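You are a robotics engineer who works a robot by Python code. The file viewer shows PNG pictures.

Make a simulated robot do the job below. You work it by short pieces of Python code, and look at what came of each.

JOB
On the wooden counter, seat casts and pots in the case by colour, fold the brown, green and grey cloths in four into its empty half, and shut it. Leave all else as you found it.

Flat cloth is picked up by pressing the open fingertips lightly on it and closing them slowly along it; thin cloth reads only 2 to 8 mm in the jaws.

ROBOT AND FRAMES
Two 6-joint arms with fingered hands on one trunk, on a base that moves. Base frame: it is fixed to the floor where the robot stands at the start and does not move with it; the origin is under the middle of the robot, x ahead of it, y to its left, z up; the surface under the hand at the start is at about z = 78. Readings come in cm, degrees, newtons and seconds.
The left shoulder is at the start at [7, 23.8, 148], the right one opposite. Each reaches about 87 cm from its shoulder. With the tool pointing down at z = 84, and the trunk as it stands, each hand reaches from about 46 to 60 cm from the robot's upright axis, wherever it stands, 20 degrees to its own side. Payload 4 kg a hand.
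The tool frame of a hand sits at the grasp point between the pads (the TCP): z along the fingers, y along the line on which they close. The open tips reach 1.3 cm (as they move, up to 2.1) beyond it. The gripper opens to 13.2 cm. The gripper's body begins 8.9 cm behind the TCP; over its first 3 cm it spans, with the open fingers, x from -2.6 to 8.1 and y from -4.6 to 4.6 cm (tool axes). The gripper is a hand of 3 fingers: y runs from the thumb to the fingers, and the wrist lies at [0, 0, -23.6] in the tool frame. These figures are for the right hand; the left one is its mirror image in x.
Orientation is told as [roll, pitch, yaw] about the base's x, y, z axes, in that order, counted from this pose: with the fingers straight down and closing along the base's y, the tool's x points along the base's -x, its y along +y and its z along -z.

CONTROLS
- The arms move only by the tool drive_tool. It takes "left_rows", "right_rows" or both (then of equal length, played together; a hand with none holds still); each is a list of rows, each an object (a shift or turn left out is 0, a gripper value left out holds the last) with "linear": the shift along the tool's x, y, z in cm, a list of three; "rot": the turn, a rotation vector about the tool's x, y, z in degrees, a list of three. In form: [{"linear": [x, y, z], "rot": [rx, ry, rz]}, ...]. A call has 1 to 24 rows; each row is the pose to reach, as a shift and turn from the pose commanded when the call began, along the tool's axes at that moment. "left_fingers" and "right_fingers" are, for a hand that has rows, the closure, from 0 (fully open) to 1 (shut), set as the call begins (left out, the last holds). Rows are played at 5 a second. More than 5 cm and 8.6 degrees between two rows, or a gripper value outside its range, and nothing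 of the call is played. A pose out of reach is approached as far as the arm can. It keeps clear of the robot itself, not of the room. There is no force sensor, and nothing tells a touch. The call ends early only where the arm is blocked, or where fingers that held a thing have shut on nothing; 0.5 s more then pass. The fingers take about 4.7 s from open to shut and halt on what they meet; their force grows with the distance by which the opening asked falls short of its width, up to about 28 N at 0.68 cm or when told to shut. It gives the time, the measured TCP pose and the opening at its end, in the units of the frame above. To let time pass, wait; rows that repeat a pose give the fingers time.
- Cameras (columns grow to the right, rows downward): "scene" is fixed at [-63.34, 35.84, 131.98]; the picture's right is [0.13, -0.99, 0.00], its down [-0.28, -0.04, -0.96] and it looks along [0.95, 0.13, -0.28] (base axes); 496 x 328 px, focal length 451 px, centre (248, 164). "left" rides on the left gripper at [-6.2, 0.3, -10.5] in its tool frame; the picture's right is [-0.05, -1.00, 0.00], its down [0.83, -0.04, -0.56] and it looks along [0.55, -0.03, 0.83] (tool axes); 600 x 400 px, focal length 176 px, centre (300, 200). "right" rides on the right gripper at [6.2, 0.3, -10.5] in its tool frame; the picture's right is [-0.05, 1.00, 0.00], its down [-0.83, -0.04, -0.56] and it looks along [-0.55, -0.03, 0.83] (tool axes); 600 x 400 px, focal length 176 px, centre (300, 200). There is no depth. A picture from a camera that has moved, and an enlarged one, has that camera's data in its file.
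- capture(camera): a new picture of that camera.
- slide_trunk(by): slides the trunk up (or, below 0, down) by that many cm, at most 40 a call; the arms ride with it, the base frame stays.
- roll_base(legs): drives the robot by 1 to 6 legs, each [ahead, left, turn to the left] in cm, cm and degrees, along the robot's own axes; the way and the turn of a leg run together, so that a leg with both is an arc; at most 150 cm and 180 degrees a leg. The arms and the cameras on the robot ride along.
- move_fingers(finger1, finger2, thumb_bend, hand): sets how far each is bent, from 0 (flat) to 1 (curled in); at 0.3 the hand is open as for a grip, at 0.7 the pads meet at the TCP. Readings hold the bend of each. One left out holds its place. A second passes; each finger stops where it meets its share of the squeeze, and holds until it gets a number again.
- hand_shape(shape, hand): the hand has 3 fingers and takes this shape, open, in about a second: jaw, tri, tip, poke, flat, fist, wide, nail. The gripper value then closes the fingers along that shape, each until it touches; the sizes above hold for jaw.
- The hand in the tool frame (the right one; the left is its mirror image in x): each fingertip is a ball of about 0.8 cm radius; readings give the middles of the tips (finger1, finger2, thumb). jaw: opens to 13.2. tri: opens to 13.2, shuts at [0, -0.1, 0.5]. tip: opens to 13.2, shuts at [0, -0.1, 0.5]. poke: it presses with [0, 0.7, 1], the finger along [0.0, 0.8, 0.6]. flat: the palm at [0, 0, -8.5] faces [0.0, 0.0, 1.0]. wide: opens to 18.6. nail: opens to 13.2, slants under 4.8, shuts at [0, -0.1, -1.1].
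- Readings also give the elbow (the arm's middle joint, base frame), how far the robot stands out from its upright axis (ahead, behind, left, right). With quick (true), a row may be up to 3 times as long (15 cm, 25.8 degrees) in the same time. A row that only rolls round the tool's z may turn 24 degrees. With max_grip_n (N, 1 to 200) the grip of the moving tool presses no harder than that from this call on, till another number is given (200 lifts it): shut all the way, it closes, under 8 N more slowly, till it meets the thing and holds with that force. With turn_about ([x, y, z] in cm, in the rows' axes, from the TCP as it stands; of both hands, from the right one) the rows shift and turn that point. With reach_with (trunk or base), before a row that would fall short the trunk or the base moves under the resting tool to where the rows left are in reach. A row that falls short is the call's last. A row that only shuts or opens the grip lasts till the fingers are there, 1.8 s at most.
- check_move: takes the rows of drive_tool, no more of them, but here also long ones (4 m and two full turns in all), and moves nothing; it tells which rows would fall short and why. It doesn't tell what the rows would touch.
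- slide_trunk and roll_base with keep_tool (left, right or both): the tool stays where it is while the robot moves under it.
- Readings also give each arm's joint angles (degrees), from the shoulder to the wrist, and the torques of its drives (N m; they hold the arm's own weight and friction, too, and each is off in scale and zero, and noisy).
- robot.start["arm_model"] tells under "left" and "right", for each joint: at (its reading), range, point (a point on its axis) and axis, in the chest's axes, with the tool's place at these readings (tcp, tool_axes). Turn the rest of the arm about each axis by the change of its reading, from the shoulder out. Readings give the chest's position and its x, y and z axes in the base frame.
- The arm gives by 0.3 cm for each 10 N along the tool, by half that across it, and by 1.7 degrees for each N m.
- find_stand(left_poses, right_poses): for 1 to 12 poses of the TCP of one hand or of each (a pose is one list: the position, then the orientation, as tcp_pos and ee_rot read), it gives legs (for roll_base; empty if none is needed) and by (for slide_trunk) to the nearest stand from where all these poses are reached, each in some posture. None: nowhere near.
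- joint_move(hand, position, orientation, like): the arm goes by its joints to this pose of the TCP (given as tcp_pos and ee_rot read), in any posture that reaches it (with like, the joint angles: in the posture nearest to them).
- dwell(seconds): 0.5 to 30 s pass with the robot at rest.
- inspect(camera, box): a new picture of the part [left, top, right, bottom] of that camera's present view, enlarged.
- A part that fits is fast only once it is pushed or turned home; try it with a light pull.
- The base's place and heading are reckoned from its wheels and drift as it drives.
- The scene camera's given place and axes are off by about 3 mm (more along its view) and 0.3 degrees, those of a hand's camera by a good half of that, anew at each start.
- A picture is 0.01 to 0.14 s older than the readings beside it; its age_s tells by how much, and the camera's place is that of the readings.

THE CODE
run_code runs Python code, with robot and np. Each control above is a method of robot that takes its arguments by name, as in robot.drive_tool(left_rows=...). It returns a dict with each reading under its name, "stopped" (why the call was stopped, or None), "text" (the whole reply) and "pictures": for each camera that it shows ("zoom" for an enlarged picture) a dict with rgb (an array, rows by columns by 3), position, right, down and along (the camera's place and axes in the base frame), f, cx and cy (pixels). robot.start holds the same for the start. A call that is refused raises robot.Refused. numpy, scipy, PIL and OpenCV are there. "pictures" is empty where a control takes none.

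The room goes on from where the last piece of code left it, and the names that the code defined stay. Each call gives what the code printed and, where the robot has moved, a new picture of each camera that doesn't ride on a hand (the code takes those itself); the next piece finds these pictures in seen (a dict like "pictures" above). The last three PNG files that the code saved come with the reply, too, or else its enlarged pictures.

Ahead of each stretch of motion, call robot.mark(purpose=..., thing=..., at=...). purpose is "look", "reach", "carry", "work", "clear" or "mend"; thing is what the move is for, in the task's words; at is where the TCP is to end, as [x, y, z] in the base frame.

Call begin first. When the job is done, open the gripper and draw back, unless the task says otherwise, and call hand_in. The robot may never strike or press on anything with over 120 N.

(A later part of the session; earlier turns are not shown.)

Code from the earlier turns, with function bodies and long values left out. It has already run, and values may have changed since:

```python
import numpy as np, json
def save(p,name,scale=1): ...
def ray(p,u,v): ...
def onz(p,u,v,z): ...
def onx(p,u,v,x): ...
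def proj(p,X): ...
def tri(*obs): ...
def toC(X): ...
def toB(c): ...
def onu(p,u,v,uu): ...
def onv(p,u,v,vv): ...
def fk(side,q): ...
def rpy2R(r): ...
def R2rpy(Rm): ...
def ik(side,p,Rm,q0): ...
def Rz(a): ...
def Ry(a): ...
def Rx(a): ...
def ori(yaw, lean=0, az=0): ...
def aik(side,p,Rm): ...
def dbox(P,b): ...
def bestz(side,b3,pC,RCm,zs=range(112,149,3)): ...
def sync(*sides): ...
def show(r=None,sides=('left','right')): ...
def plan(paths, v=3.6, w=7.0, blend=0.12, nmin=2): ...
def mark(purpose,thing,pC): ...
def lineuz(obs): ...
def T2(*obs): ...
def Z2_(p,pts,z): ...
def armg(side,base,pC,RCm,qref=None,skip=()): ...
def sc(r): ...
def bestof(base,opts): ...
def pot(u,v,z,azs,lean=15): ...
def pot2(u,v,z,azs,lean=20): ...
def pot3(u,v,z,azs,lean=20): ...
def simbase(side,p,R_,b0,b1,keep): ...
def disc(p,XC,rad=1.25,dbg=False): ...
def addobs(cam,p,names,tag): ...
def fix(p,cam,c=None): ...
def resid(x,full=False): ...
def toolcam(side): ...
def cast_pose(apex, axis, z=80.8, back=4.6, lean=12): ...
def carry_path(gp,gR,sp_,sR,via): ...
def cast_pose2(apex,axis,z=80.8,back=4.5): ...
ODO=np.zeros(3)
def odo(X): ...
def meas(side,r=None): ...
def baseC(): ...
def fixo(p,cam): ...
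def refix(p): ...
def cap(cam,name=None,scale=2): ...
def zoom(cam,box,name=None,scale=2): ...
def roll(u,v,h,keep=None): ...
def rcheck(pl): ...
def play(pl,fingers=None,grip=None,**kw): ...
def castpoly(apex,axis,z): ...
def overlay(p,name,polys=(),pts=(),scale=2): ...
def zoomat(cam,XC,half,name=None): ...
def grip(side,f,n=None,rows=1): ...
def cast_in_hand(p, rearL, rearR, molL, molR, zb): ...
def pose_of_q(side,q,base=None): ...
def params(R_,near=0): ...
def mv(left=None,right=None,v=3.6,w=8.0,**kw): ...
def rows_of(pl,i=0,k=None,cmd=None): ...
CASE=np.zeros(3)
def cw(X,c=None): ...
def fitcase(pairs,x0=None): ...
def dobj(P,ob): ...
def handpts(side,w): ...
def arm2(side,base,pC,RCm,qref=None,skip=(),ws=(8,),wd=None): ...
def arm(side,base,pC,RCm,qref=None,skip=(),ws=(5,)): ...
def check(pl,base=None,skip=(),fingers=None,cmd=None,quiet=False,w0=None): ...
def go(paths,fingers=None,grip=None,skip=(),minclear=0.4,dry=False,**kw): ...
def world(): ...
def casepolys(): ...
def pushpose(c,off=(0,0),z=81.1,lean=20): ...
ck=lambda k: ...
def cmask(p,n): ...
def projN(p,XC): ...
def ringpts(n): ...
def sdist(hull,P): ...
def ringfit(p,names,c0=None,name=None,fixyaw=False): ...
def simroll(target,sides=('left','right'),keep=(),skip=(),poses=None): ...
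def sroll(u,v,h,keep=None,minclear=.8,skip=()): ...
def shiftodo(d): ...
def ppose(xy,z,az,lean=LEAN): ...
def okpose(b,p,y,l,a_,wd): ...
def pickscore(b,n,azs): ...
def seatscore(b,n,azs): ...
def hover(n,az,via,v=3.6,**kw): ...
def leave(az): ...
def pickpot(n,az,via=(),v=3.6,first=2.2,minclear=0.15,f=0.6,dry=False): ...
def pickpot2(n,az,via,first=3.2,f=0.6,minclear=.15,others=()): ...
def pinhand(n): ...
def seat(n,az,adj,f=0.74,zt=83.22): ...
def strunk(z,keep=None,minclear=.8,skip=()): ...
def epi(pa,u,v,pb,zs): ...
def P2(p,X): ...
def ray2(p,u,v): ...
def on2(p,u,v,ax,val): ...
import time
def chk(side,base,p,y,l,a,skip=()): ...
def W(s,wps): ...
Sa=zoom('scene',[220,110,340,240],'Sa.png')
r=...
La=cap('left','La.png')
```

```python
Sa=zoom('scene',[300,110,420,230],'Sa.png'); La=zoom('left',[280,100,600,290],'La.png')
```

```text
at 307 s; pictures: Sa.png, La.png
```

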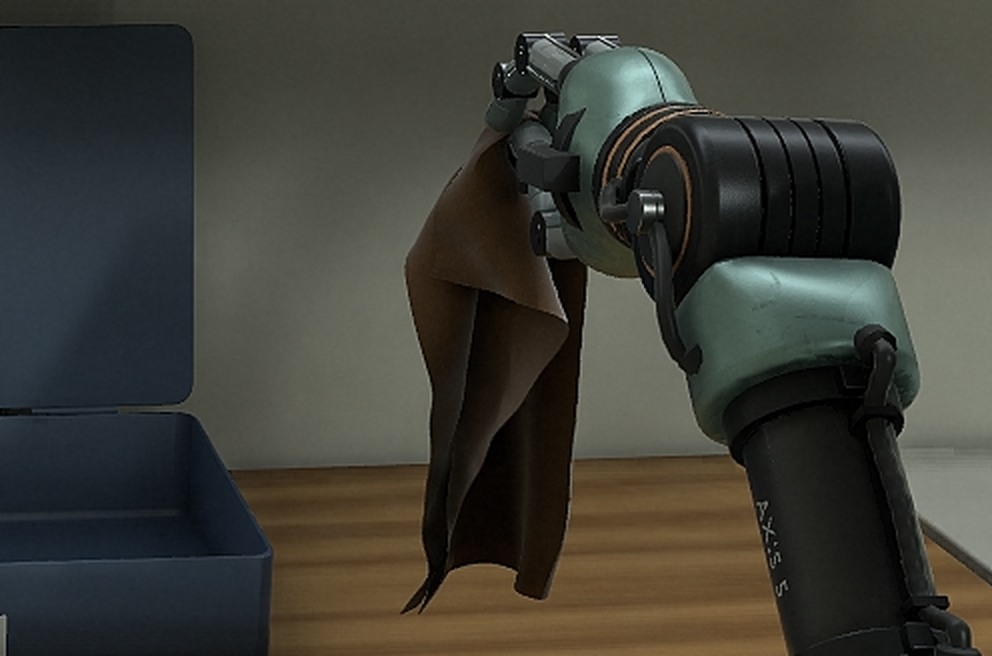

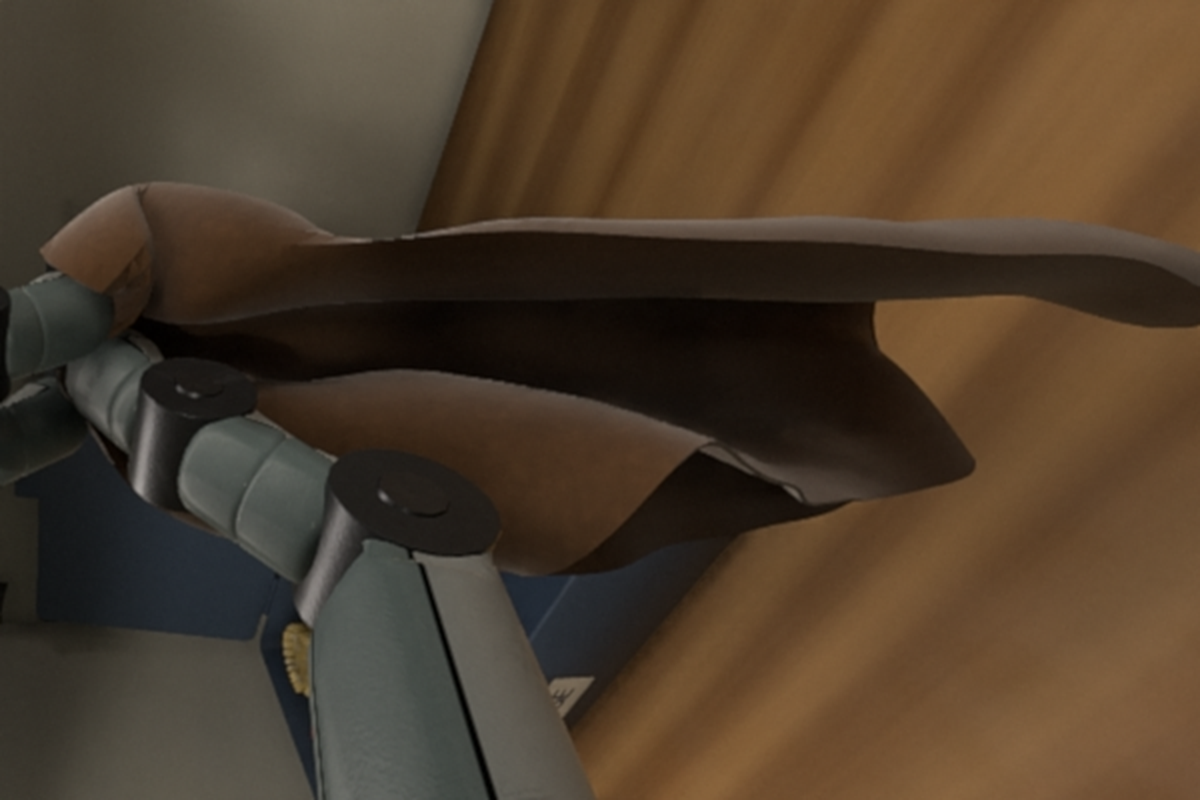

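```python
wp=[([43,11,105.5],-90,58,0),([38.3,11,102.5],-90,43,0),([37.8,11,93],-90,38,0),([45,11,85],-90,30,0),([55,11,82.8],-90,25,0),([64,11,82.5],-90,30,0)]
r=mv(left=wp,v=[2.6,2.6,2.6,2.2,1.8,1.8])
if r:
    La=cap('left','La.png'); Sa=zoom('scene',[300,170,430,280],'Sa.png')
```

```text
left 26 rows; [('counter', 2.84, 'th0', 26)] margin (4.1, 6, array([  14.,    2.,    0.,  140.,    2., -110.,    2.])) dq 14 end [ 47.   0.   0.  48.   0. -65.  -0.]
t 314.0 stopped None base [-11.7 -13.1   0.  122.7]
  left [64.01 11.06 82.49] z [ 0.5   0.   -0.87] y [0.87 0.   0.5 ] w 0.0 q [46.2, 0.3, 0.0, 49.8, 0.2, -65.8, -0.1] err [ 0.01  0.06 -0.01]
at 314 s; pictures: scene, La.png, Sa.png
```

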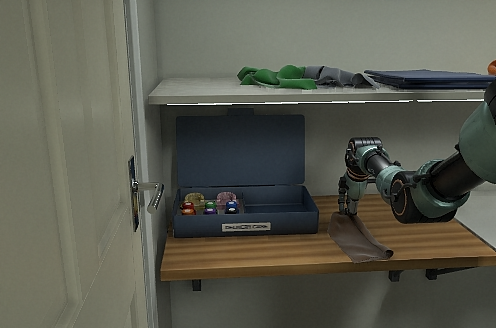

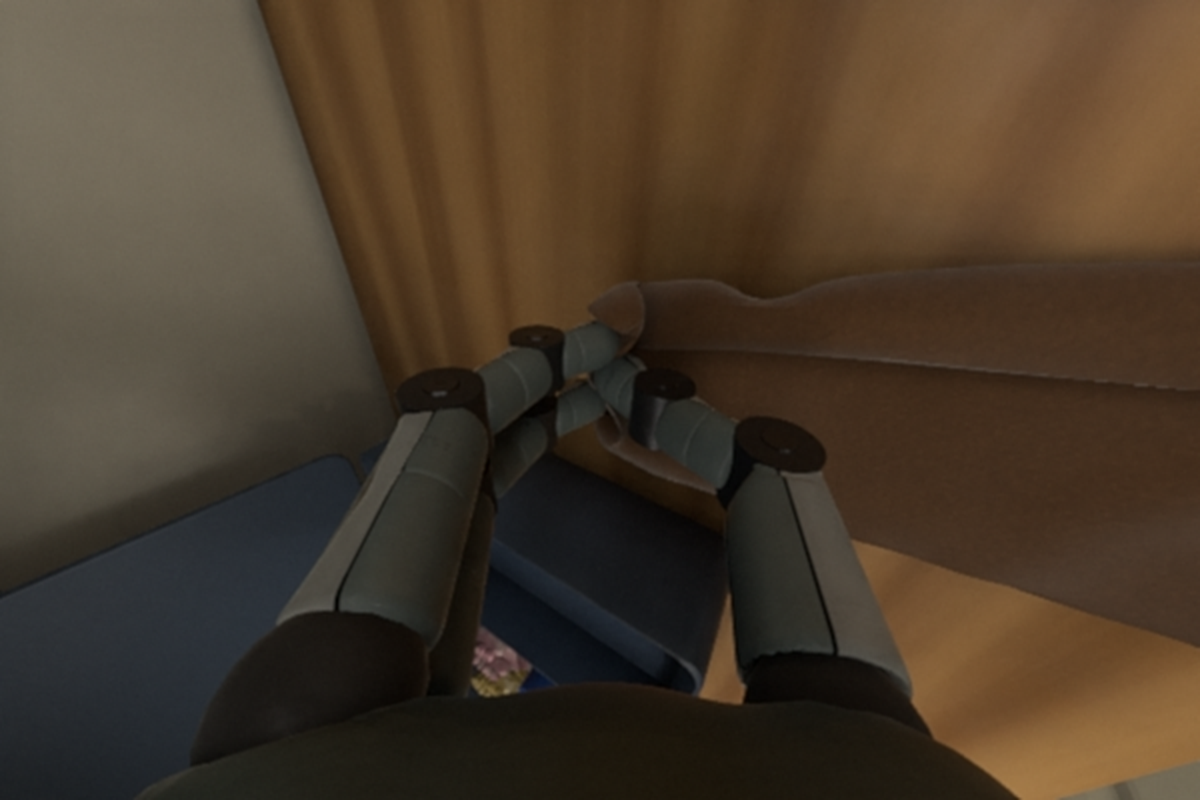

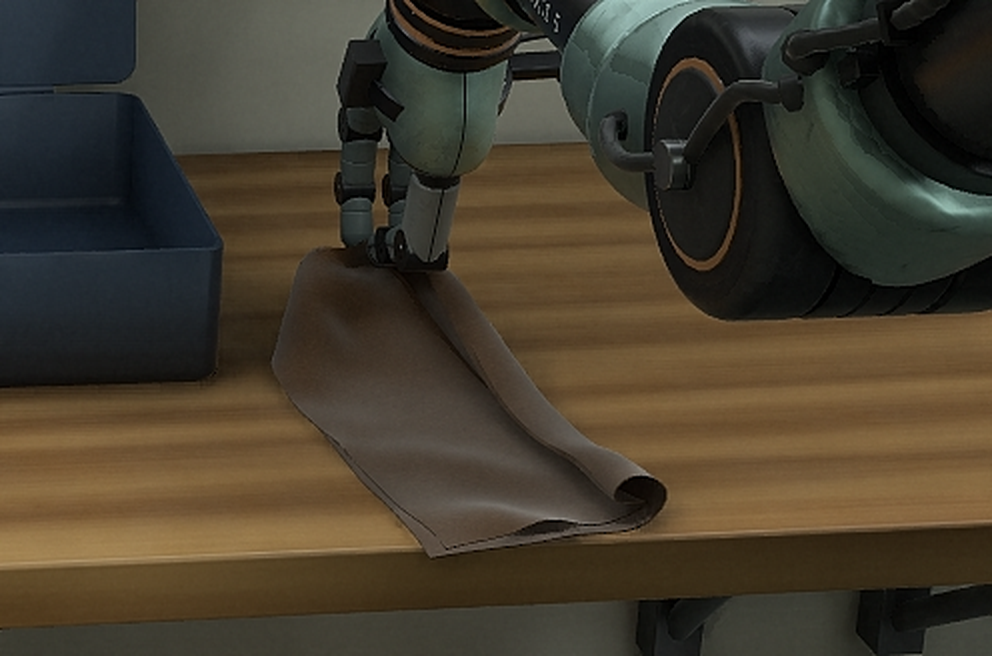

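```python
print([np.round(on2(Sa,*uv,2,78.1),1) for uv in [(430,557),(640,528),(272,365)]])
r=mv(left=[([63.3,11,81.0],-90,20,0),([61.3,11,80.3],-90,12,0)],v=0.9,minclear=0.1)
if r:
    Sa=zoom('scene',[300,190,430,280],'Sa.png')
```

```text
[array([40.6, 15.7, 78.1]), array([42.2,  6.4, 78.1]), array([59. , 17.6, 78.1])]
left row 5 unreachable [61.98 11.   80.54]
left row 5 unreachable [61.63 11.   80.42]
left row 6 unreachable [61.47 11.   80.36]
left row 6 unreachable [61.3 11.  80.3]
left 6 rows; [('counter', 1.14, 'th0', 4)] margin (-3.4, 4, array([ 63.,   0.,   0.,  19.,   0., -65.,  -0.])) dq 10 end [ 63.   0.   0.  19.   0. -65.  -0.]
NOT RUN: clearance
at 314 s; pictures: scene
```

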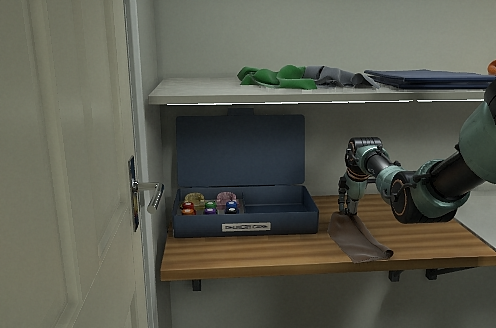

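```python
r=mv(left=[([63.3,11,81.5],-90,28,0),([61.3,11,81.0],-90,25,0)],v=0.9,minclear=0.1)
if r:
    Sa=zoom('scene',[300,190,430,280],'Sa.png')
    La=cap('left','La.png')
```

```text
left 5 rows; [('counter', 1.39, 'th0', 5)] margin (23.4, 1, array([ 47.,   0.,   0.,  48.,   0., -65.,  -0.])) dq 4 end [ 44.   0.   0.  52.   0. -71.  -0.]
t 315.3 stopped None base [-11.7 -13.1   0.  122.7]
  left [61.4  11.04 80.94] z [ 0.43  0.   -0.9 ] y [0.9  0.   0.43] w 0.0 q [43.9, 0.3, 0.0, 52.9, 0.1, -71.4, 0.0] err [ 0.1   0.04 -0.06]
at 315 s; pictures: scene, Sa.png, La.png
```

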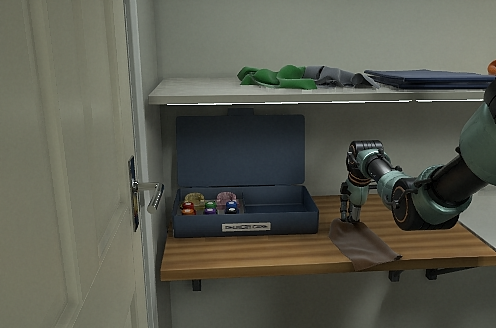

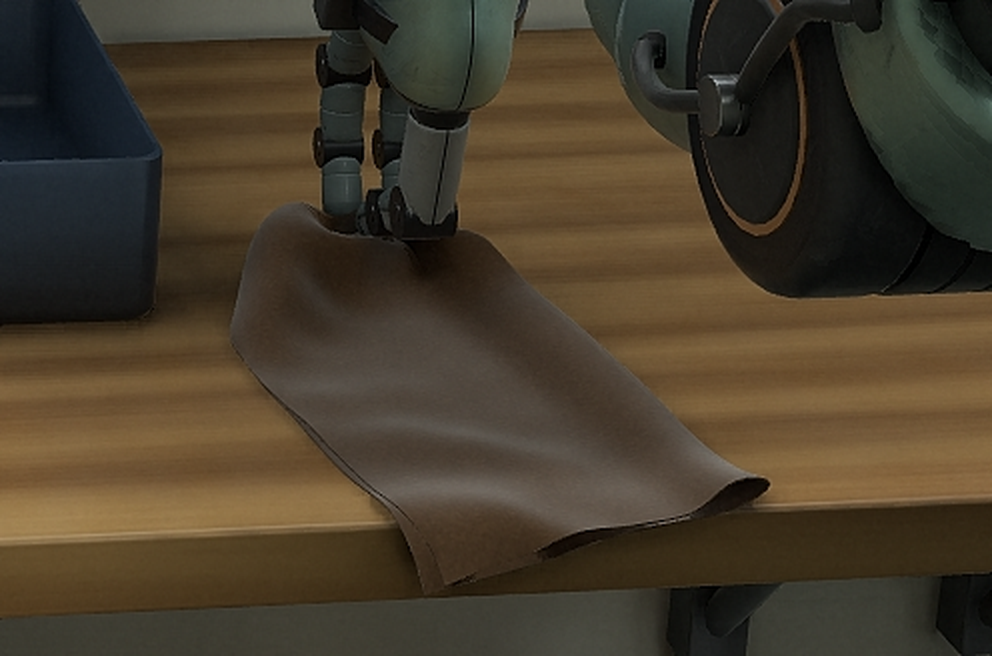

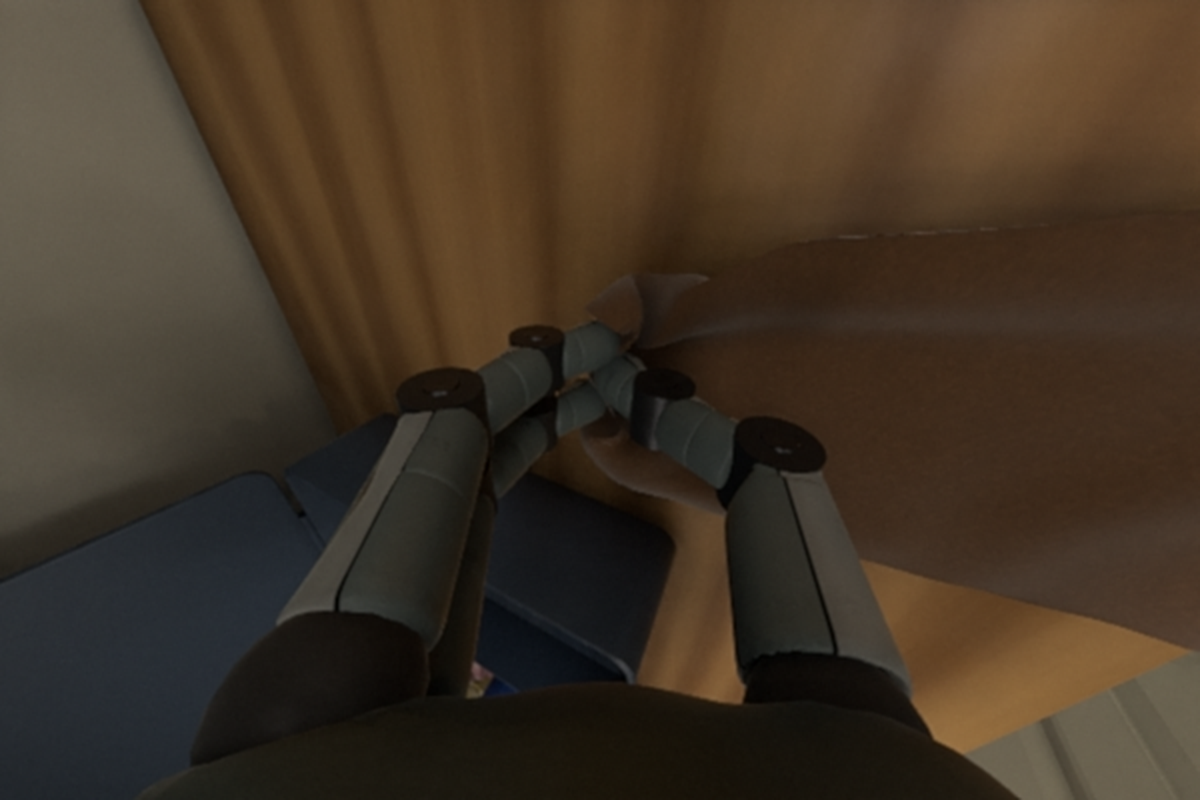

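```python
mark('work','brown cloth',[43,9.8,83.5])
wp=[([59.5,10.9,86.5],-90,45,0),([53.5,10.5,89.3],-89,66,0),([47,10.1,87.8],-88,82,0)]
r=mv(left=wp,v=1.6)
if r:
    Sa=zoom('scene',[300,170,430,280],'Sa.png')
    La=cap('left','La.png')
```

```text
left 13 rows; [('counter', 1.83, 'th0', 1)] margin (15.5, 13, array([-11.,  -1.,   0., 107.,   0., -14.,   1.])) dq 10 end [-11.  -1.   0. 107.   0. -14.   1.]
t 318.3 stopped None base [-11.8 -13.1   0.  122.7]
  left [46.95 10.2  87.76] z [ 0.99  0.   -0.14] y [0.14 0.04 0.99] w 0.0 q [-11.2, -1.4, 0.0, 107.2, -0.4, -13.8, 1.1] err [-0.05  0.1  -0.04]
at 318 s; pictures: scene, Sa.png, La.png
```

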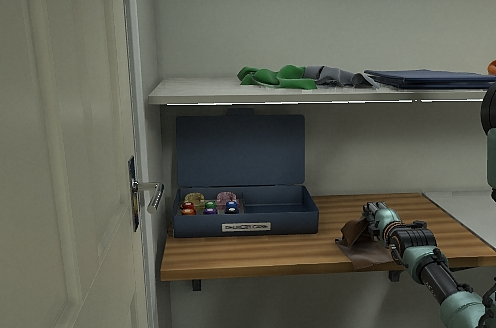

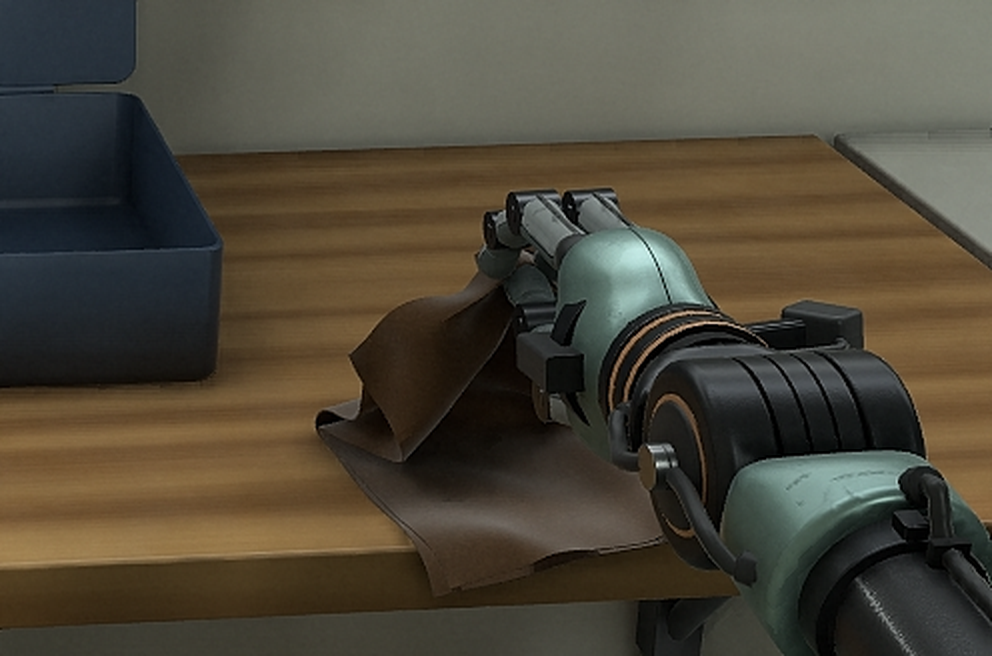

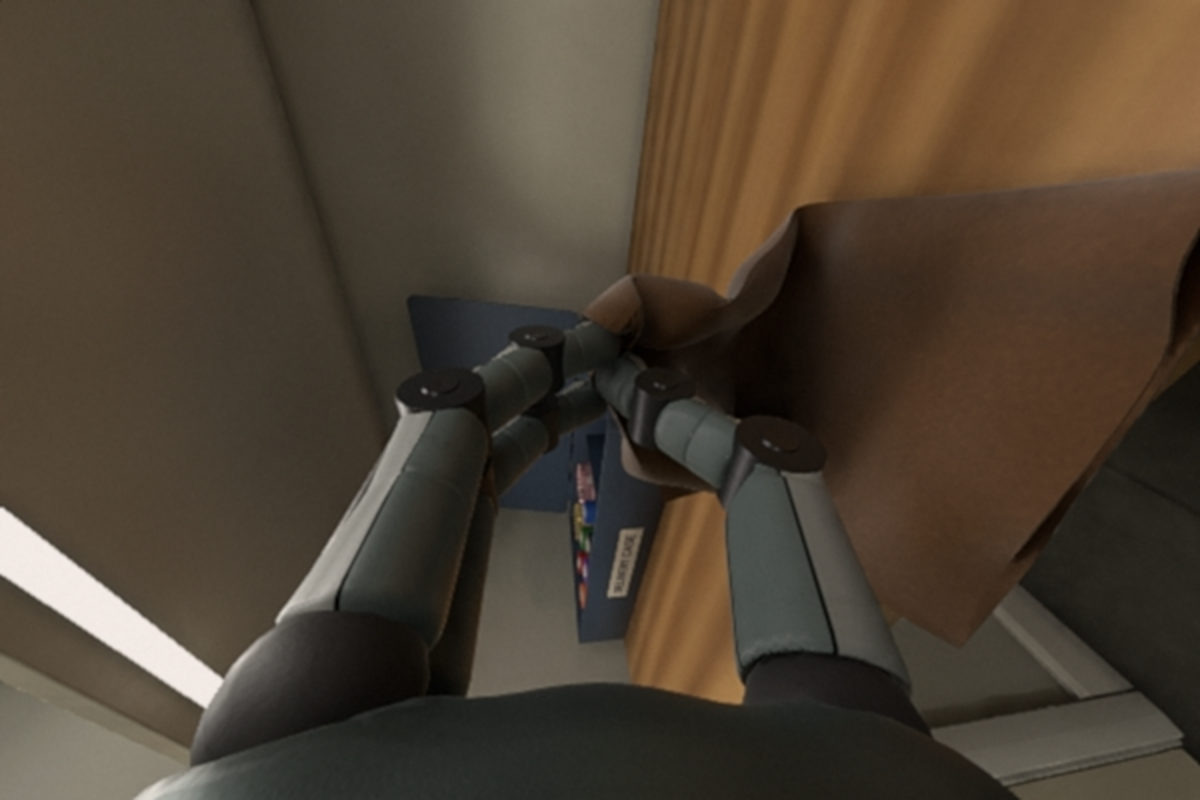

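```python
print(np.round(on2(Sa,318,425,2,79),1), np.round(on2(La,797,208,2,79),1), T2((Sa,437,596),(La,961,648)), np.round(on2(Sa,400,461,2,79.3),1),np.round(on2(Sa,349,356,0,47),1))
wp=[([44,10,85.6],-88,86,0),([42.6,9.9,83.6],-88,86,0)]
r=mv(left=wp,v=1.0,minclear=0.2)
if r:
    Sa=zoom('scene',[310,190,420,280],'Sa.png')
    La=cap('left','La.png')
```

```text
[50.9 17.6 79. ] [52.5  5.  79. ] (array([39.85, 15.65, 76.84]), [0.08, 0.08]) [46.6 15.2 79.3] [47.  17.6 84.1]
left 8 rows; [('counter', 2.85, 'th1', 8)] margin (14.9, 7, array([-18.,  -1.,   0., 103., -17.,   1.,  18.])) dq 174 end [-18.  -1.   0. 102. -11.   2.  12.]
NOT RUN: left hand would fall short: row 7, 8 (row 7: the arm can't take that pose from this posture; short by 0.8 cm and 0.0 degrees; another posture of the arm reaches the last pose; with reach_with the robot looks for a place from which the rows are in reach)
at 318 s; pictures: scene
```

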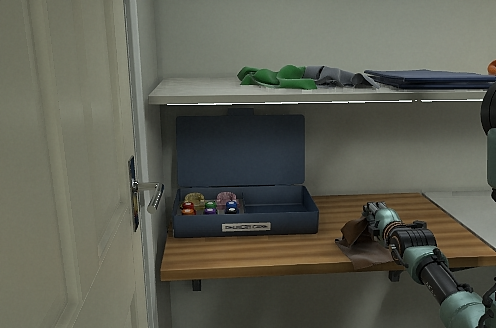

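```python
wp=[([44,10,85.6],-88,78,0),([42.4,9.9,83.2],-88,75,0)]
r=mv(left=wp,v=1.0,minclear=0.2)
if r:
    Sa=zoom('scene',[310,190,420,280],'Sa.png')
    La=cap('left','La.png')
```

```text
left 8 rows; [] margin (14.4, 8, array([-18.,  -2.,   0., 110.,   0., -17.,   0.])) dq 2 end [-18.  -2.   0. 110.   0. -17.   0.]
t 320.5 stopped None base [-11.8 -13.1   0.  122.7]
  left [42.41  9.96 83.11] z [ 0.97 -0.   -0.26] y [0.26 0.03 0.97] w 0.0 q [-18.2, -1.8, 0.0, 109.7, 0.7, -16.4, -0.5] err [ 0.01  0.06 -0.09]
at 321 s; pictures: scene, Sa.png, La.png
```

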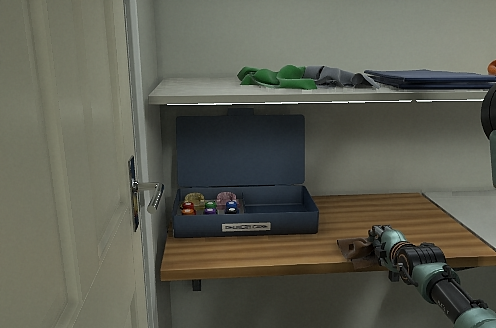

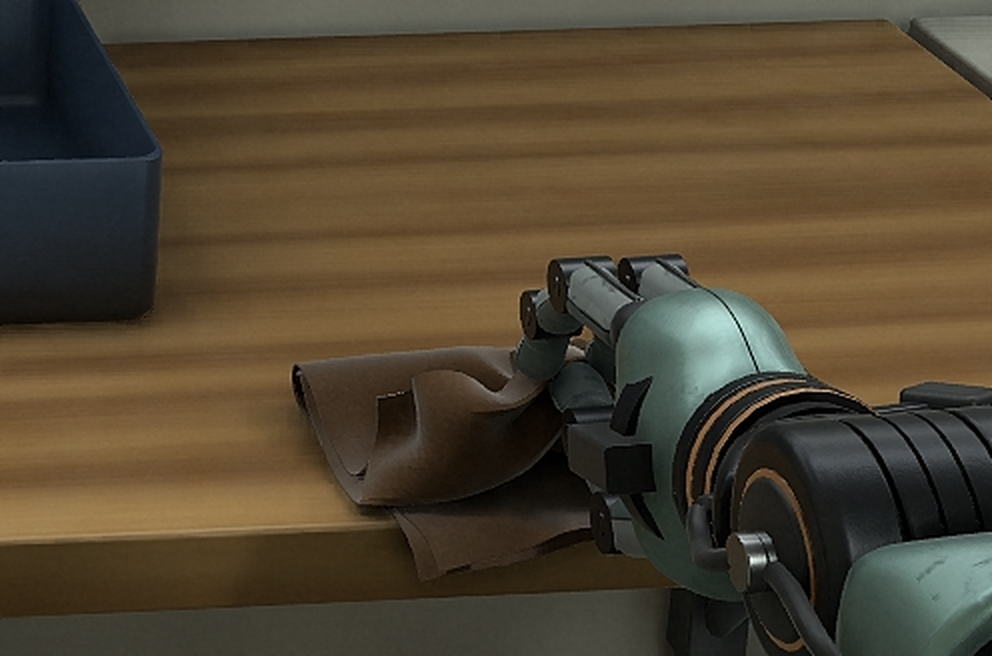

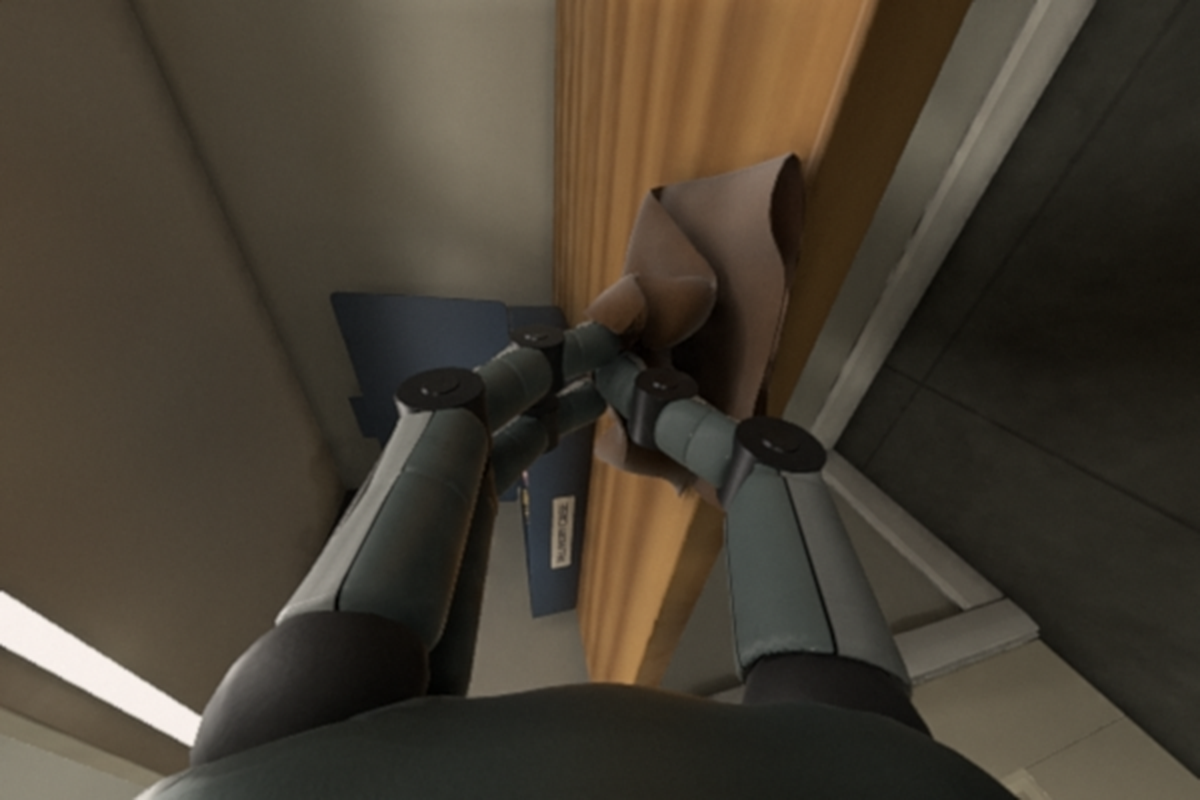

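```python
mark('clear','brown cloth',[37,9.9,82])
grip('left',0.80)
Sa=zoom('scene',[310,190,420,280],'Sa.png')
La=zoom('left',[230,50,450,270],'La.png')
```

```text
t 321.7 left w 2.75 tips [[-1.23, 2.27, 0.46], [1.22, 2.06, 0.5], [-0.01, -2.21, 0.42]] pos [42.44  9.96 83.15]
at 322 s; pictures: scene, Sa.png, La.png
```

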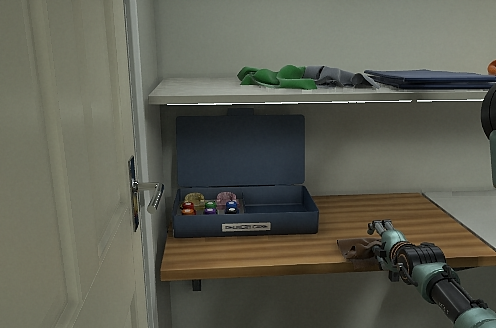

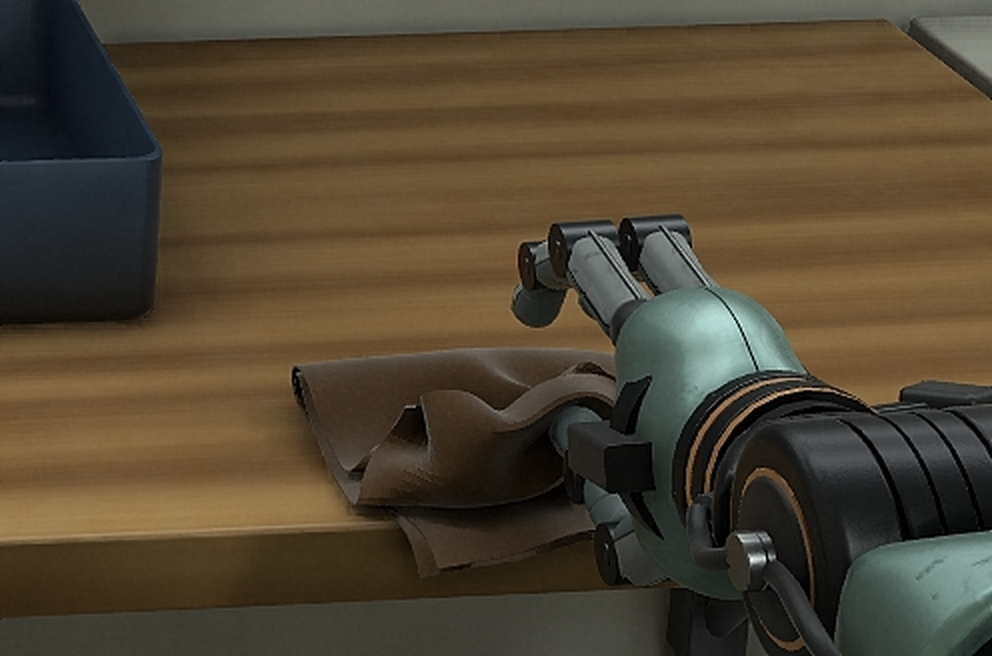

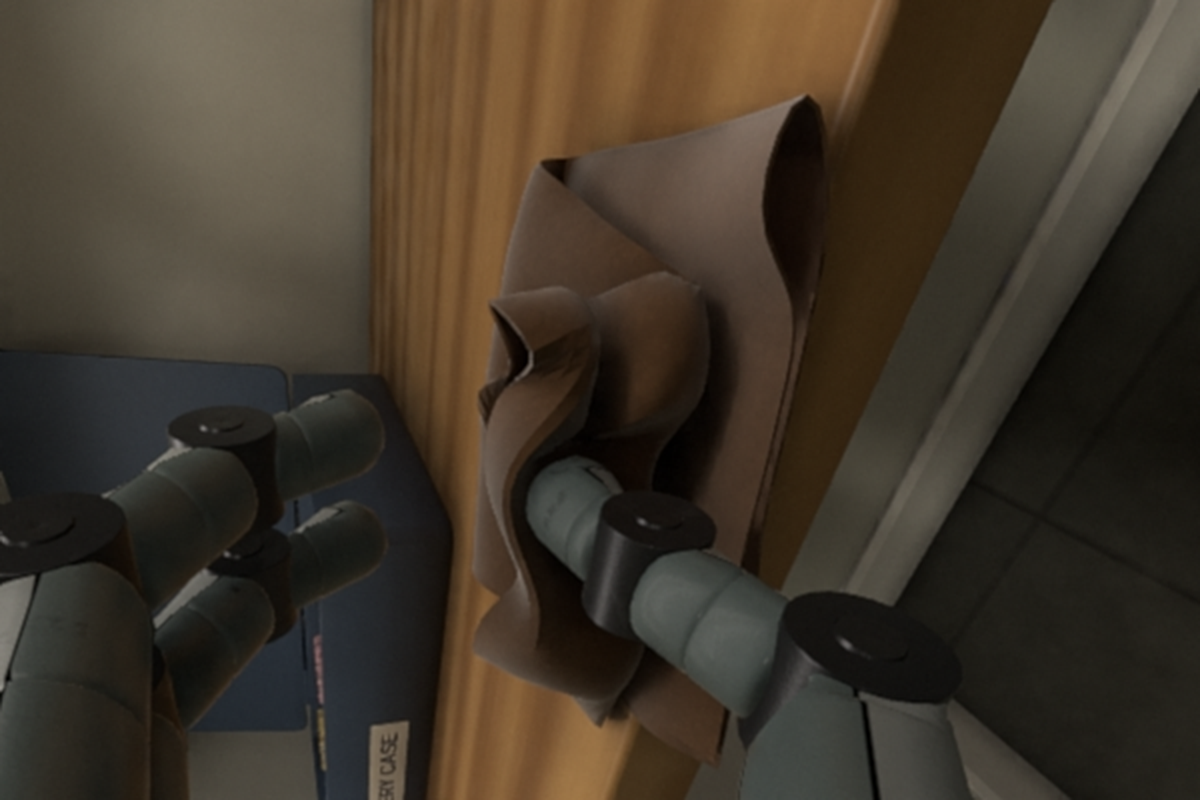

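```python
r=mv(left=[([39.5,9.9,82.8],-88,72,0),([35,9.9,83.5],-88,65,0)],v=1.0,minclear=0.2)
time.sleep(1.5)
Sa=zoom('scene',[310,190,420,280],'Sa.png')
La=zoom('left',[230,50,450,270],'La.png')
```

```text
left 9 rows; [('counter', 2.01, 'th0', 2)] margin (13.0, 9, array([-29.,  -2.,   0., 124.,   0., -30.,  -1.])) dq 4 end [-29.  -2.   0. 125.   0. -31.  -1.]
t 323.9 stopped None base [-11.9 -13.1   0.  122.7]
  left [35.01  9.97 83.39] z [ 0.91  0.   -0.42] y [0.42 0.03 0.91] w 2.7 q [-29.5, -2.7, 0.0, 124.9, 0.5, -30.3, -1.2] err [ 0.01  0.07 -0.11]
at 324 s; pictures: scene, Sa.png, La.png
```

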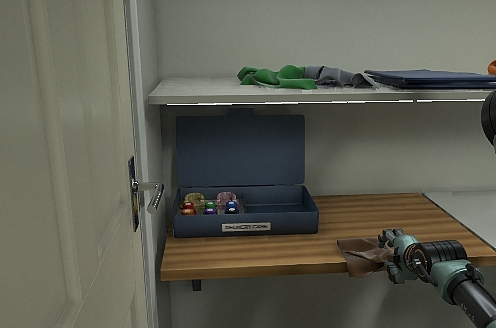

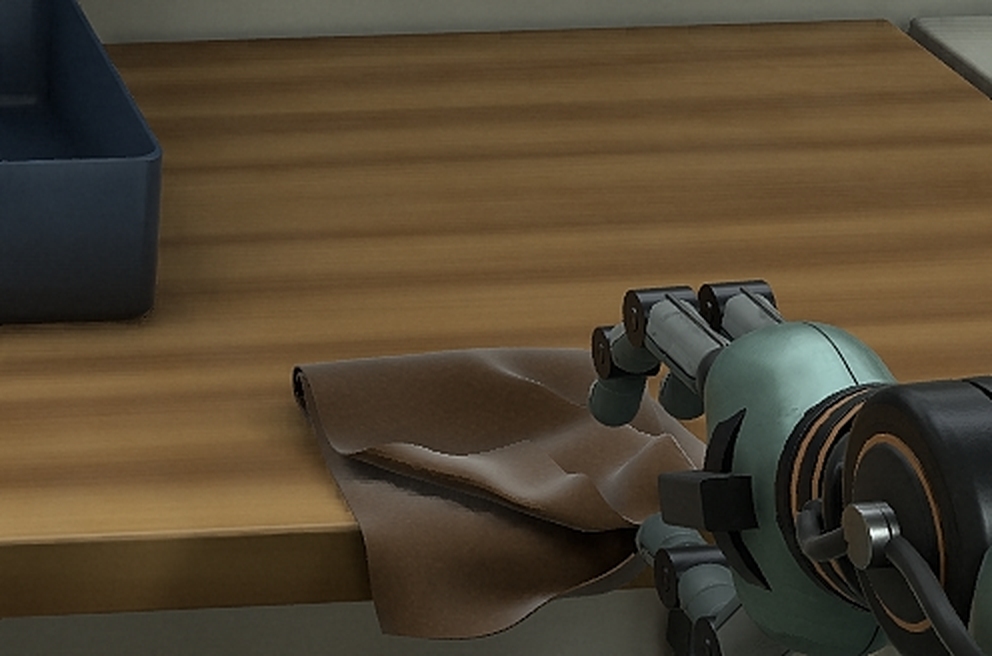

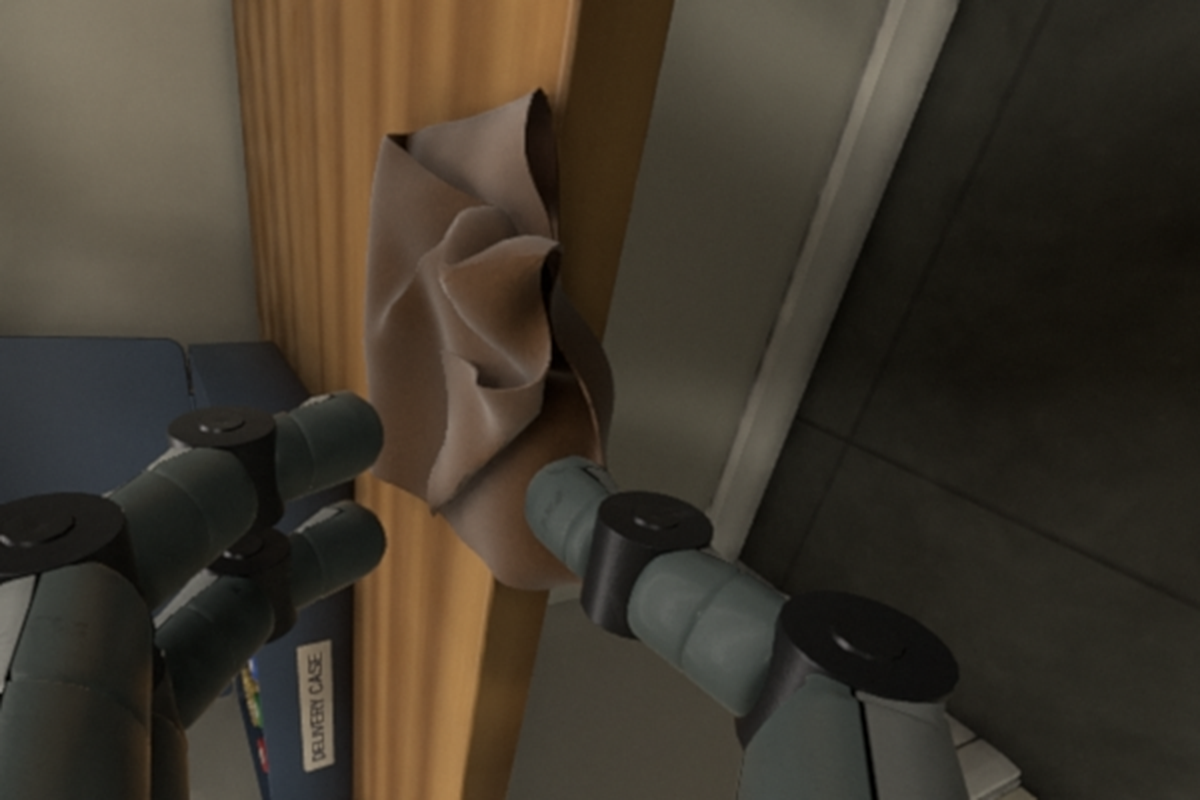

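```python
Sa=zoom('scene',[332,228,400,285],'Sa.png')
Lb=zoom('left',[270,65,390,215],'Lb.png')
Ra=cap('right','Ra.png')
```

```text
at 324 s; pictures: Sa.png, Lb.png, Ra.png
```

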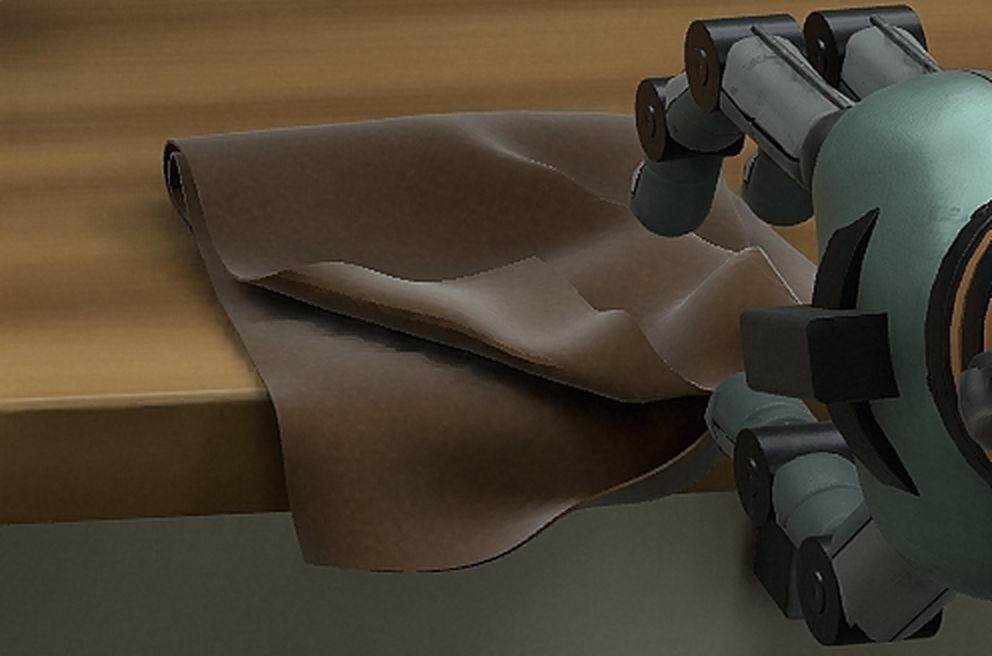

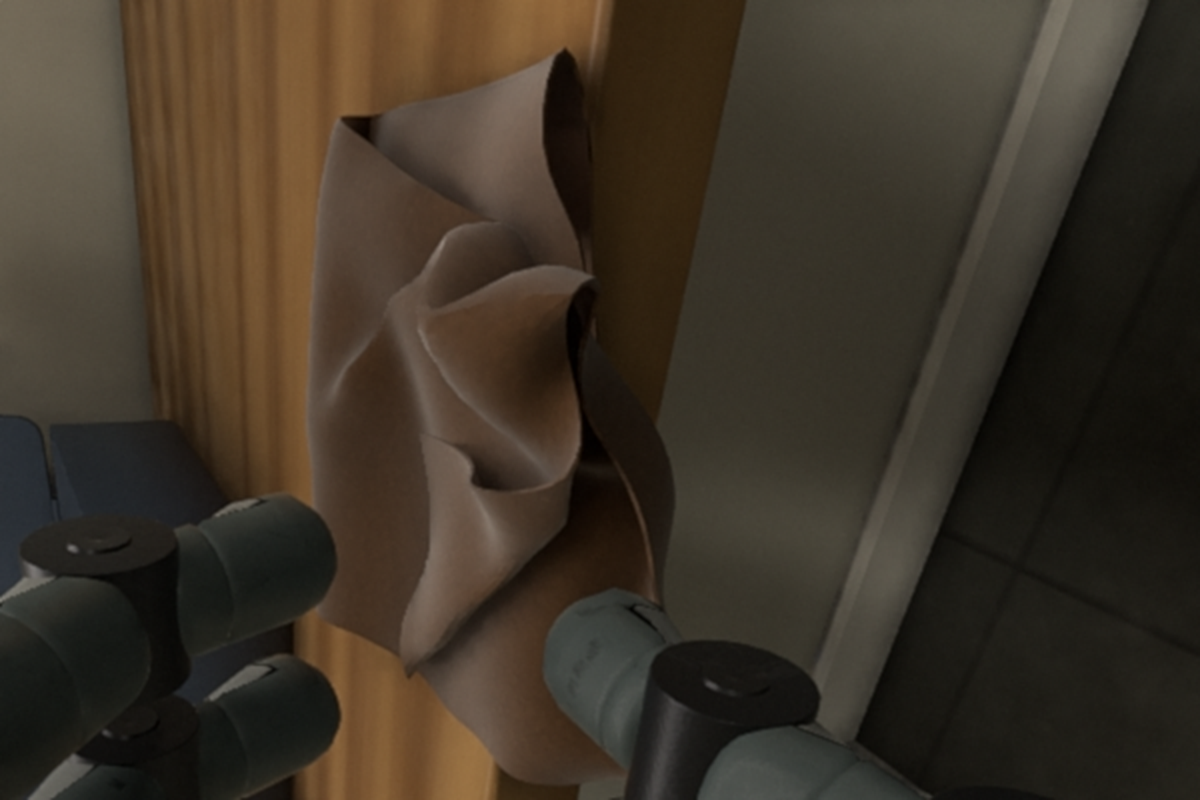

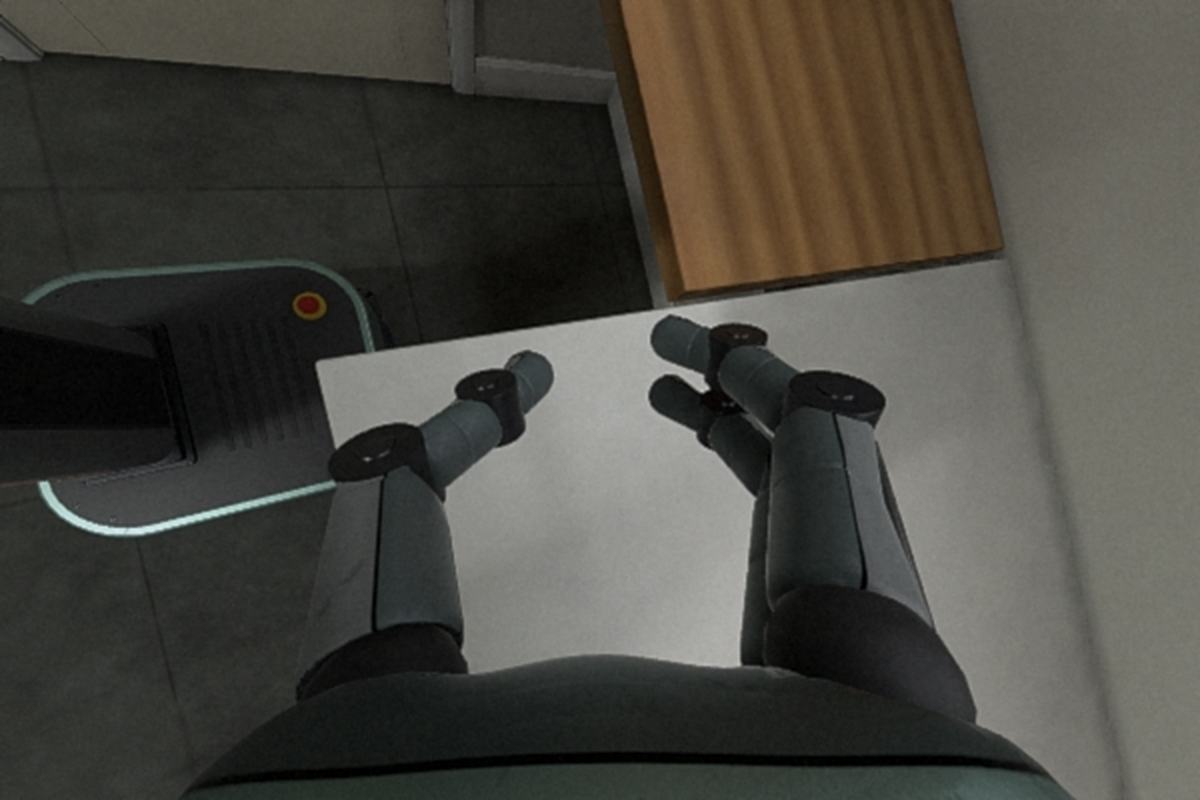

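```python
print('dogear',T2((Sa,537,258),(Lb,422,433)))
print('pleat',T2((Sa,757,248),(Lb,420,325)))
print('ear fold L',T2((Sa,238,280),(Lb,410,675)))
print('ear fold R',T2((Sa,630,402),(Lb,568,520)))
print('crease2 L',T2((Sa,172,142),(Lb,318,612)))
for nm,uv in dict(M=(595,280),Mb=(566,48),ctr=(342,118),kink=(490,222),c2mid=(310,400)).items():
    print(nm,[np.round(on2(Lb,*uv,2,z),1) for z in (78.5,79.5,80.5,81.5)])
print('A',[np.round(on2(Sa,305,563,0,u_),1) for u_ in (39,40,41)])
print('edge',np.round(on2(Lb,600,10,2,78),1),np.round(on2(Lb,495,780,2,78),1),np.round(on2(Sa,10,404,2,78),1))
```

```text
dogear (array([45.08, 10.4 , 79.09]), [0.07, 0.07])
pleat (array([41.04,  7.25, 81.22]), [0.03, 0.03])
ear fold L (array([45.28, 16.96, 78.78]), [0.09, 0.09])
ear fold R (array([39.56, 10.32, 78.61]), [0.06, 0.06])
crease2 L (array([49.82, 17.22, 79.83]), [0.07, 0.07])
M [array([40.2,  6.4, 78.5]), array([38.7,  6.1, 79.5]), array([37.3,  5.9, 80.5]), array([35.8,  5.6, 81.5])]
Mb [array([42.1,  3.2, 78.5]), array([40.4,  3.3, 79.5]), array([38.8,  3.4, 80.5]), array([37.1,  3.5, 81.5])]
ctr [array([52.6,  4.7, 78.5]), array([49.9,  4.7, 79.5]), array([47.1,  4.6, 80.5]), array([44.4,  4.5, 81.5])]
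kink [array([44.1,  6. , 78.5]), array([42.2,  5.8, 79.5]), array([40.4,  5.6, 80.5]), array([38.5,  5.4, 81.5])]
c2mid [array([54.9, 12.4, 78.5]), array([51.9, 11.6, 79.5]), array([49. , 10.7, 80.5]), array([46. ,  9.8, 81.5])]
A [array([39. , 17.2, 75.5]), array([40. , 16.8, 74.9]), array([41. , 16.5, 74.2])]
edge [42.   2.7 78. ] [41.8 18.1 78. ] [41.6 22.9 78. ]
at 324 s; pictures: none, as the robot has not moved
```

```python
mark('reach','brown cloth',[49,11,79.6])
r=mv(left=[([38,10.5,87.5],-89,45,0),([48.5,11,84],-90,2,0)],v=2.6,w=8.4,fingers={'left':0.73})
if r:
    La=zoom('left',[170,60,450,300],'La.png')
    Sa=zoom('scene',[325,220,410,285],'Sa.png')
```

```text
left 9 rows; [] margin (6.7, 9, array([  36.,    1.,    0.,   76.,    0., -108.,   -0.])) dq 18 end [  38.    1.    0.   72.    0. -108.   -0.]
t 326.2 stopped None base [-11.7 -13.1   0.  122.7]
  left [48.57 11.09 84.04] z [ 0.03  0.   -1.  ] y [ 1.   -0.    0.03] w 3.6 q [37.9, 0.4, 0.0, 73.2, 0.2, -109.0, -0.3] err [0.07 0.09 0.04]
at 326 s; pictures: scene, La.png, Sa.png
```

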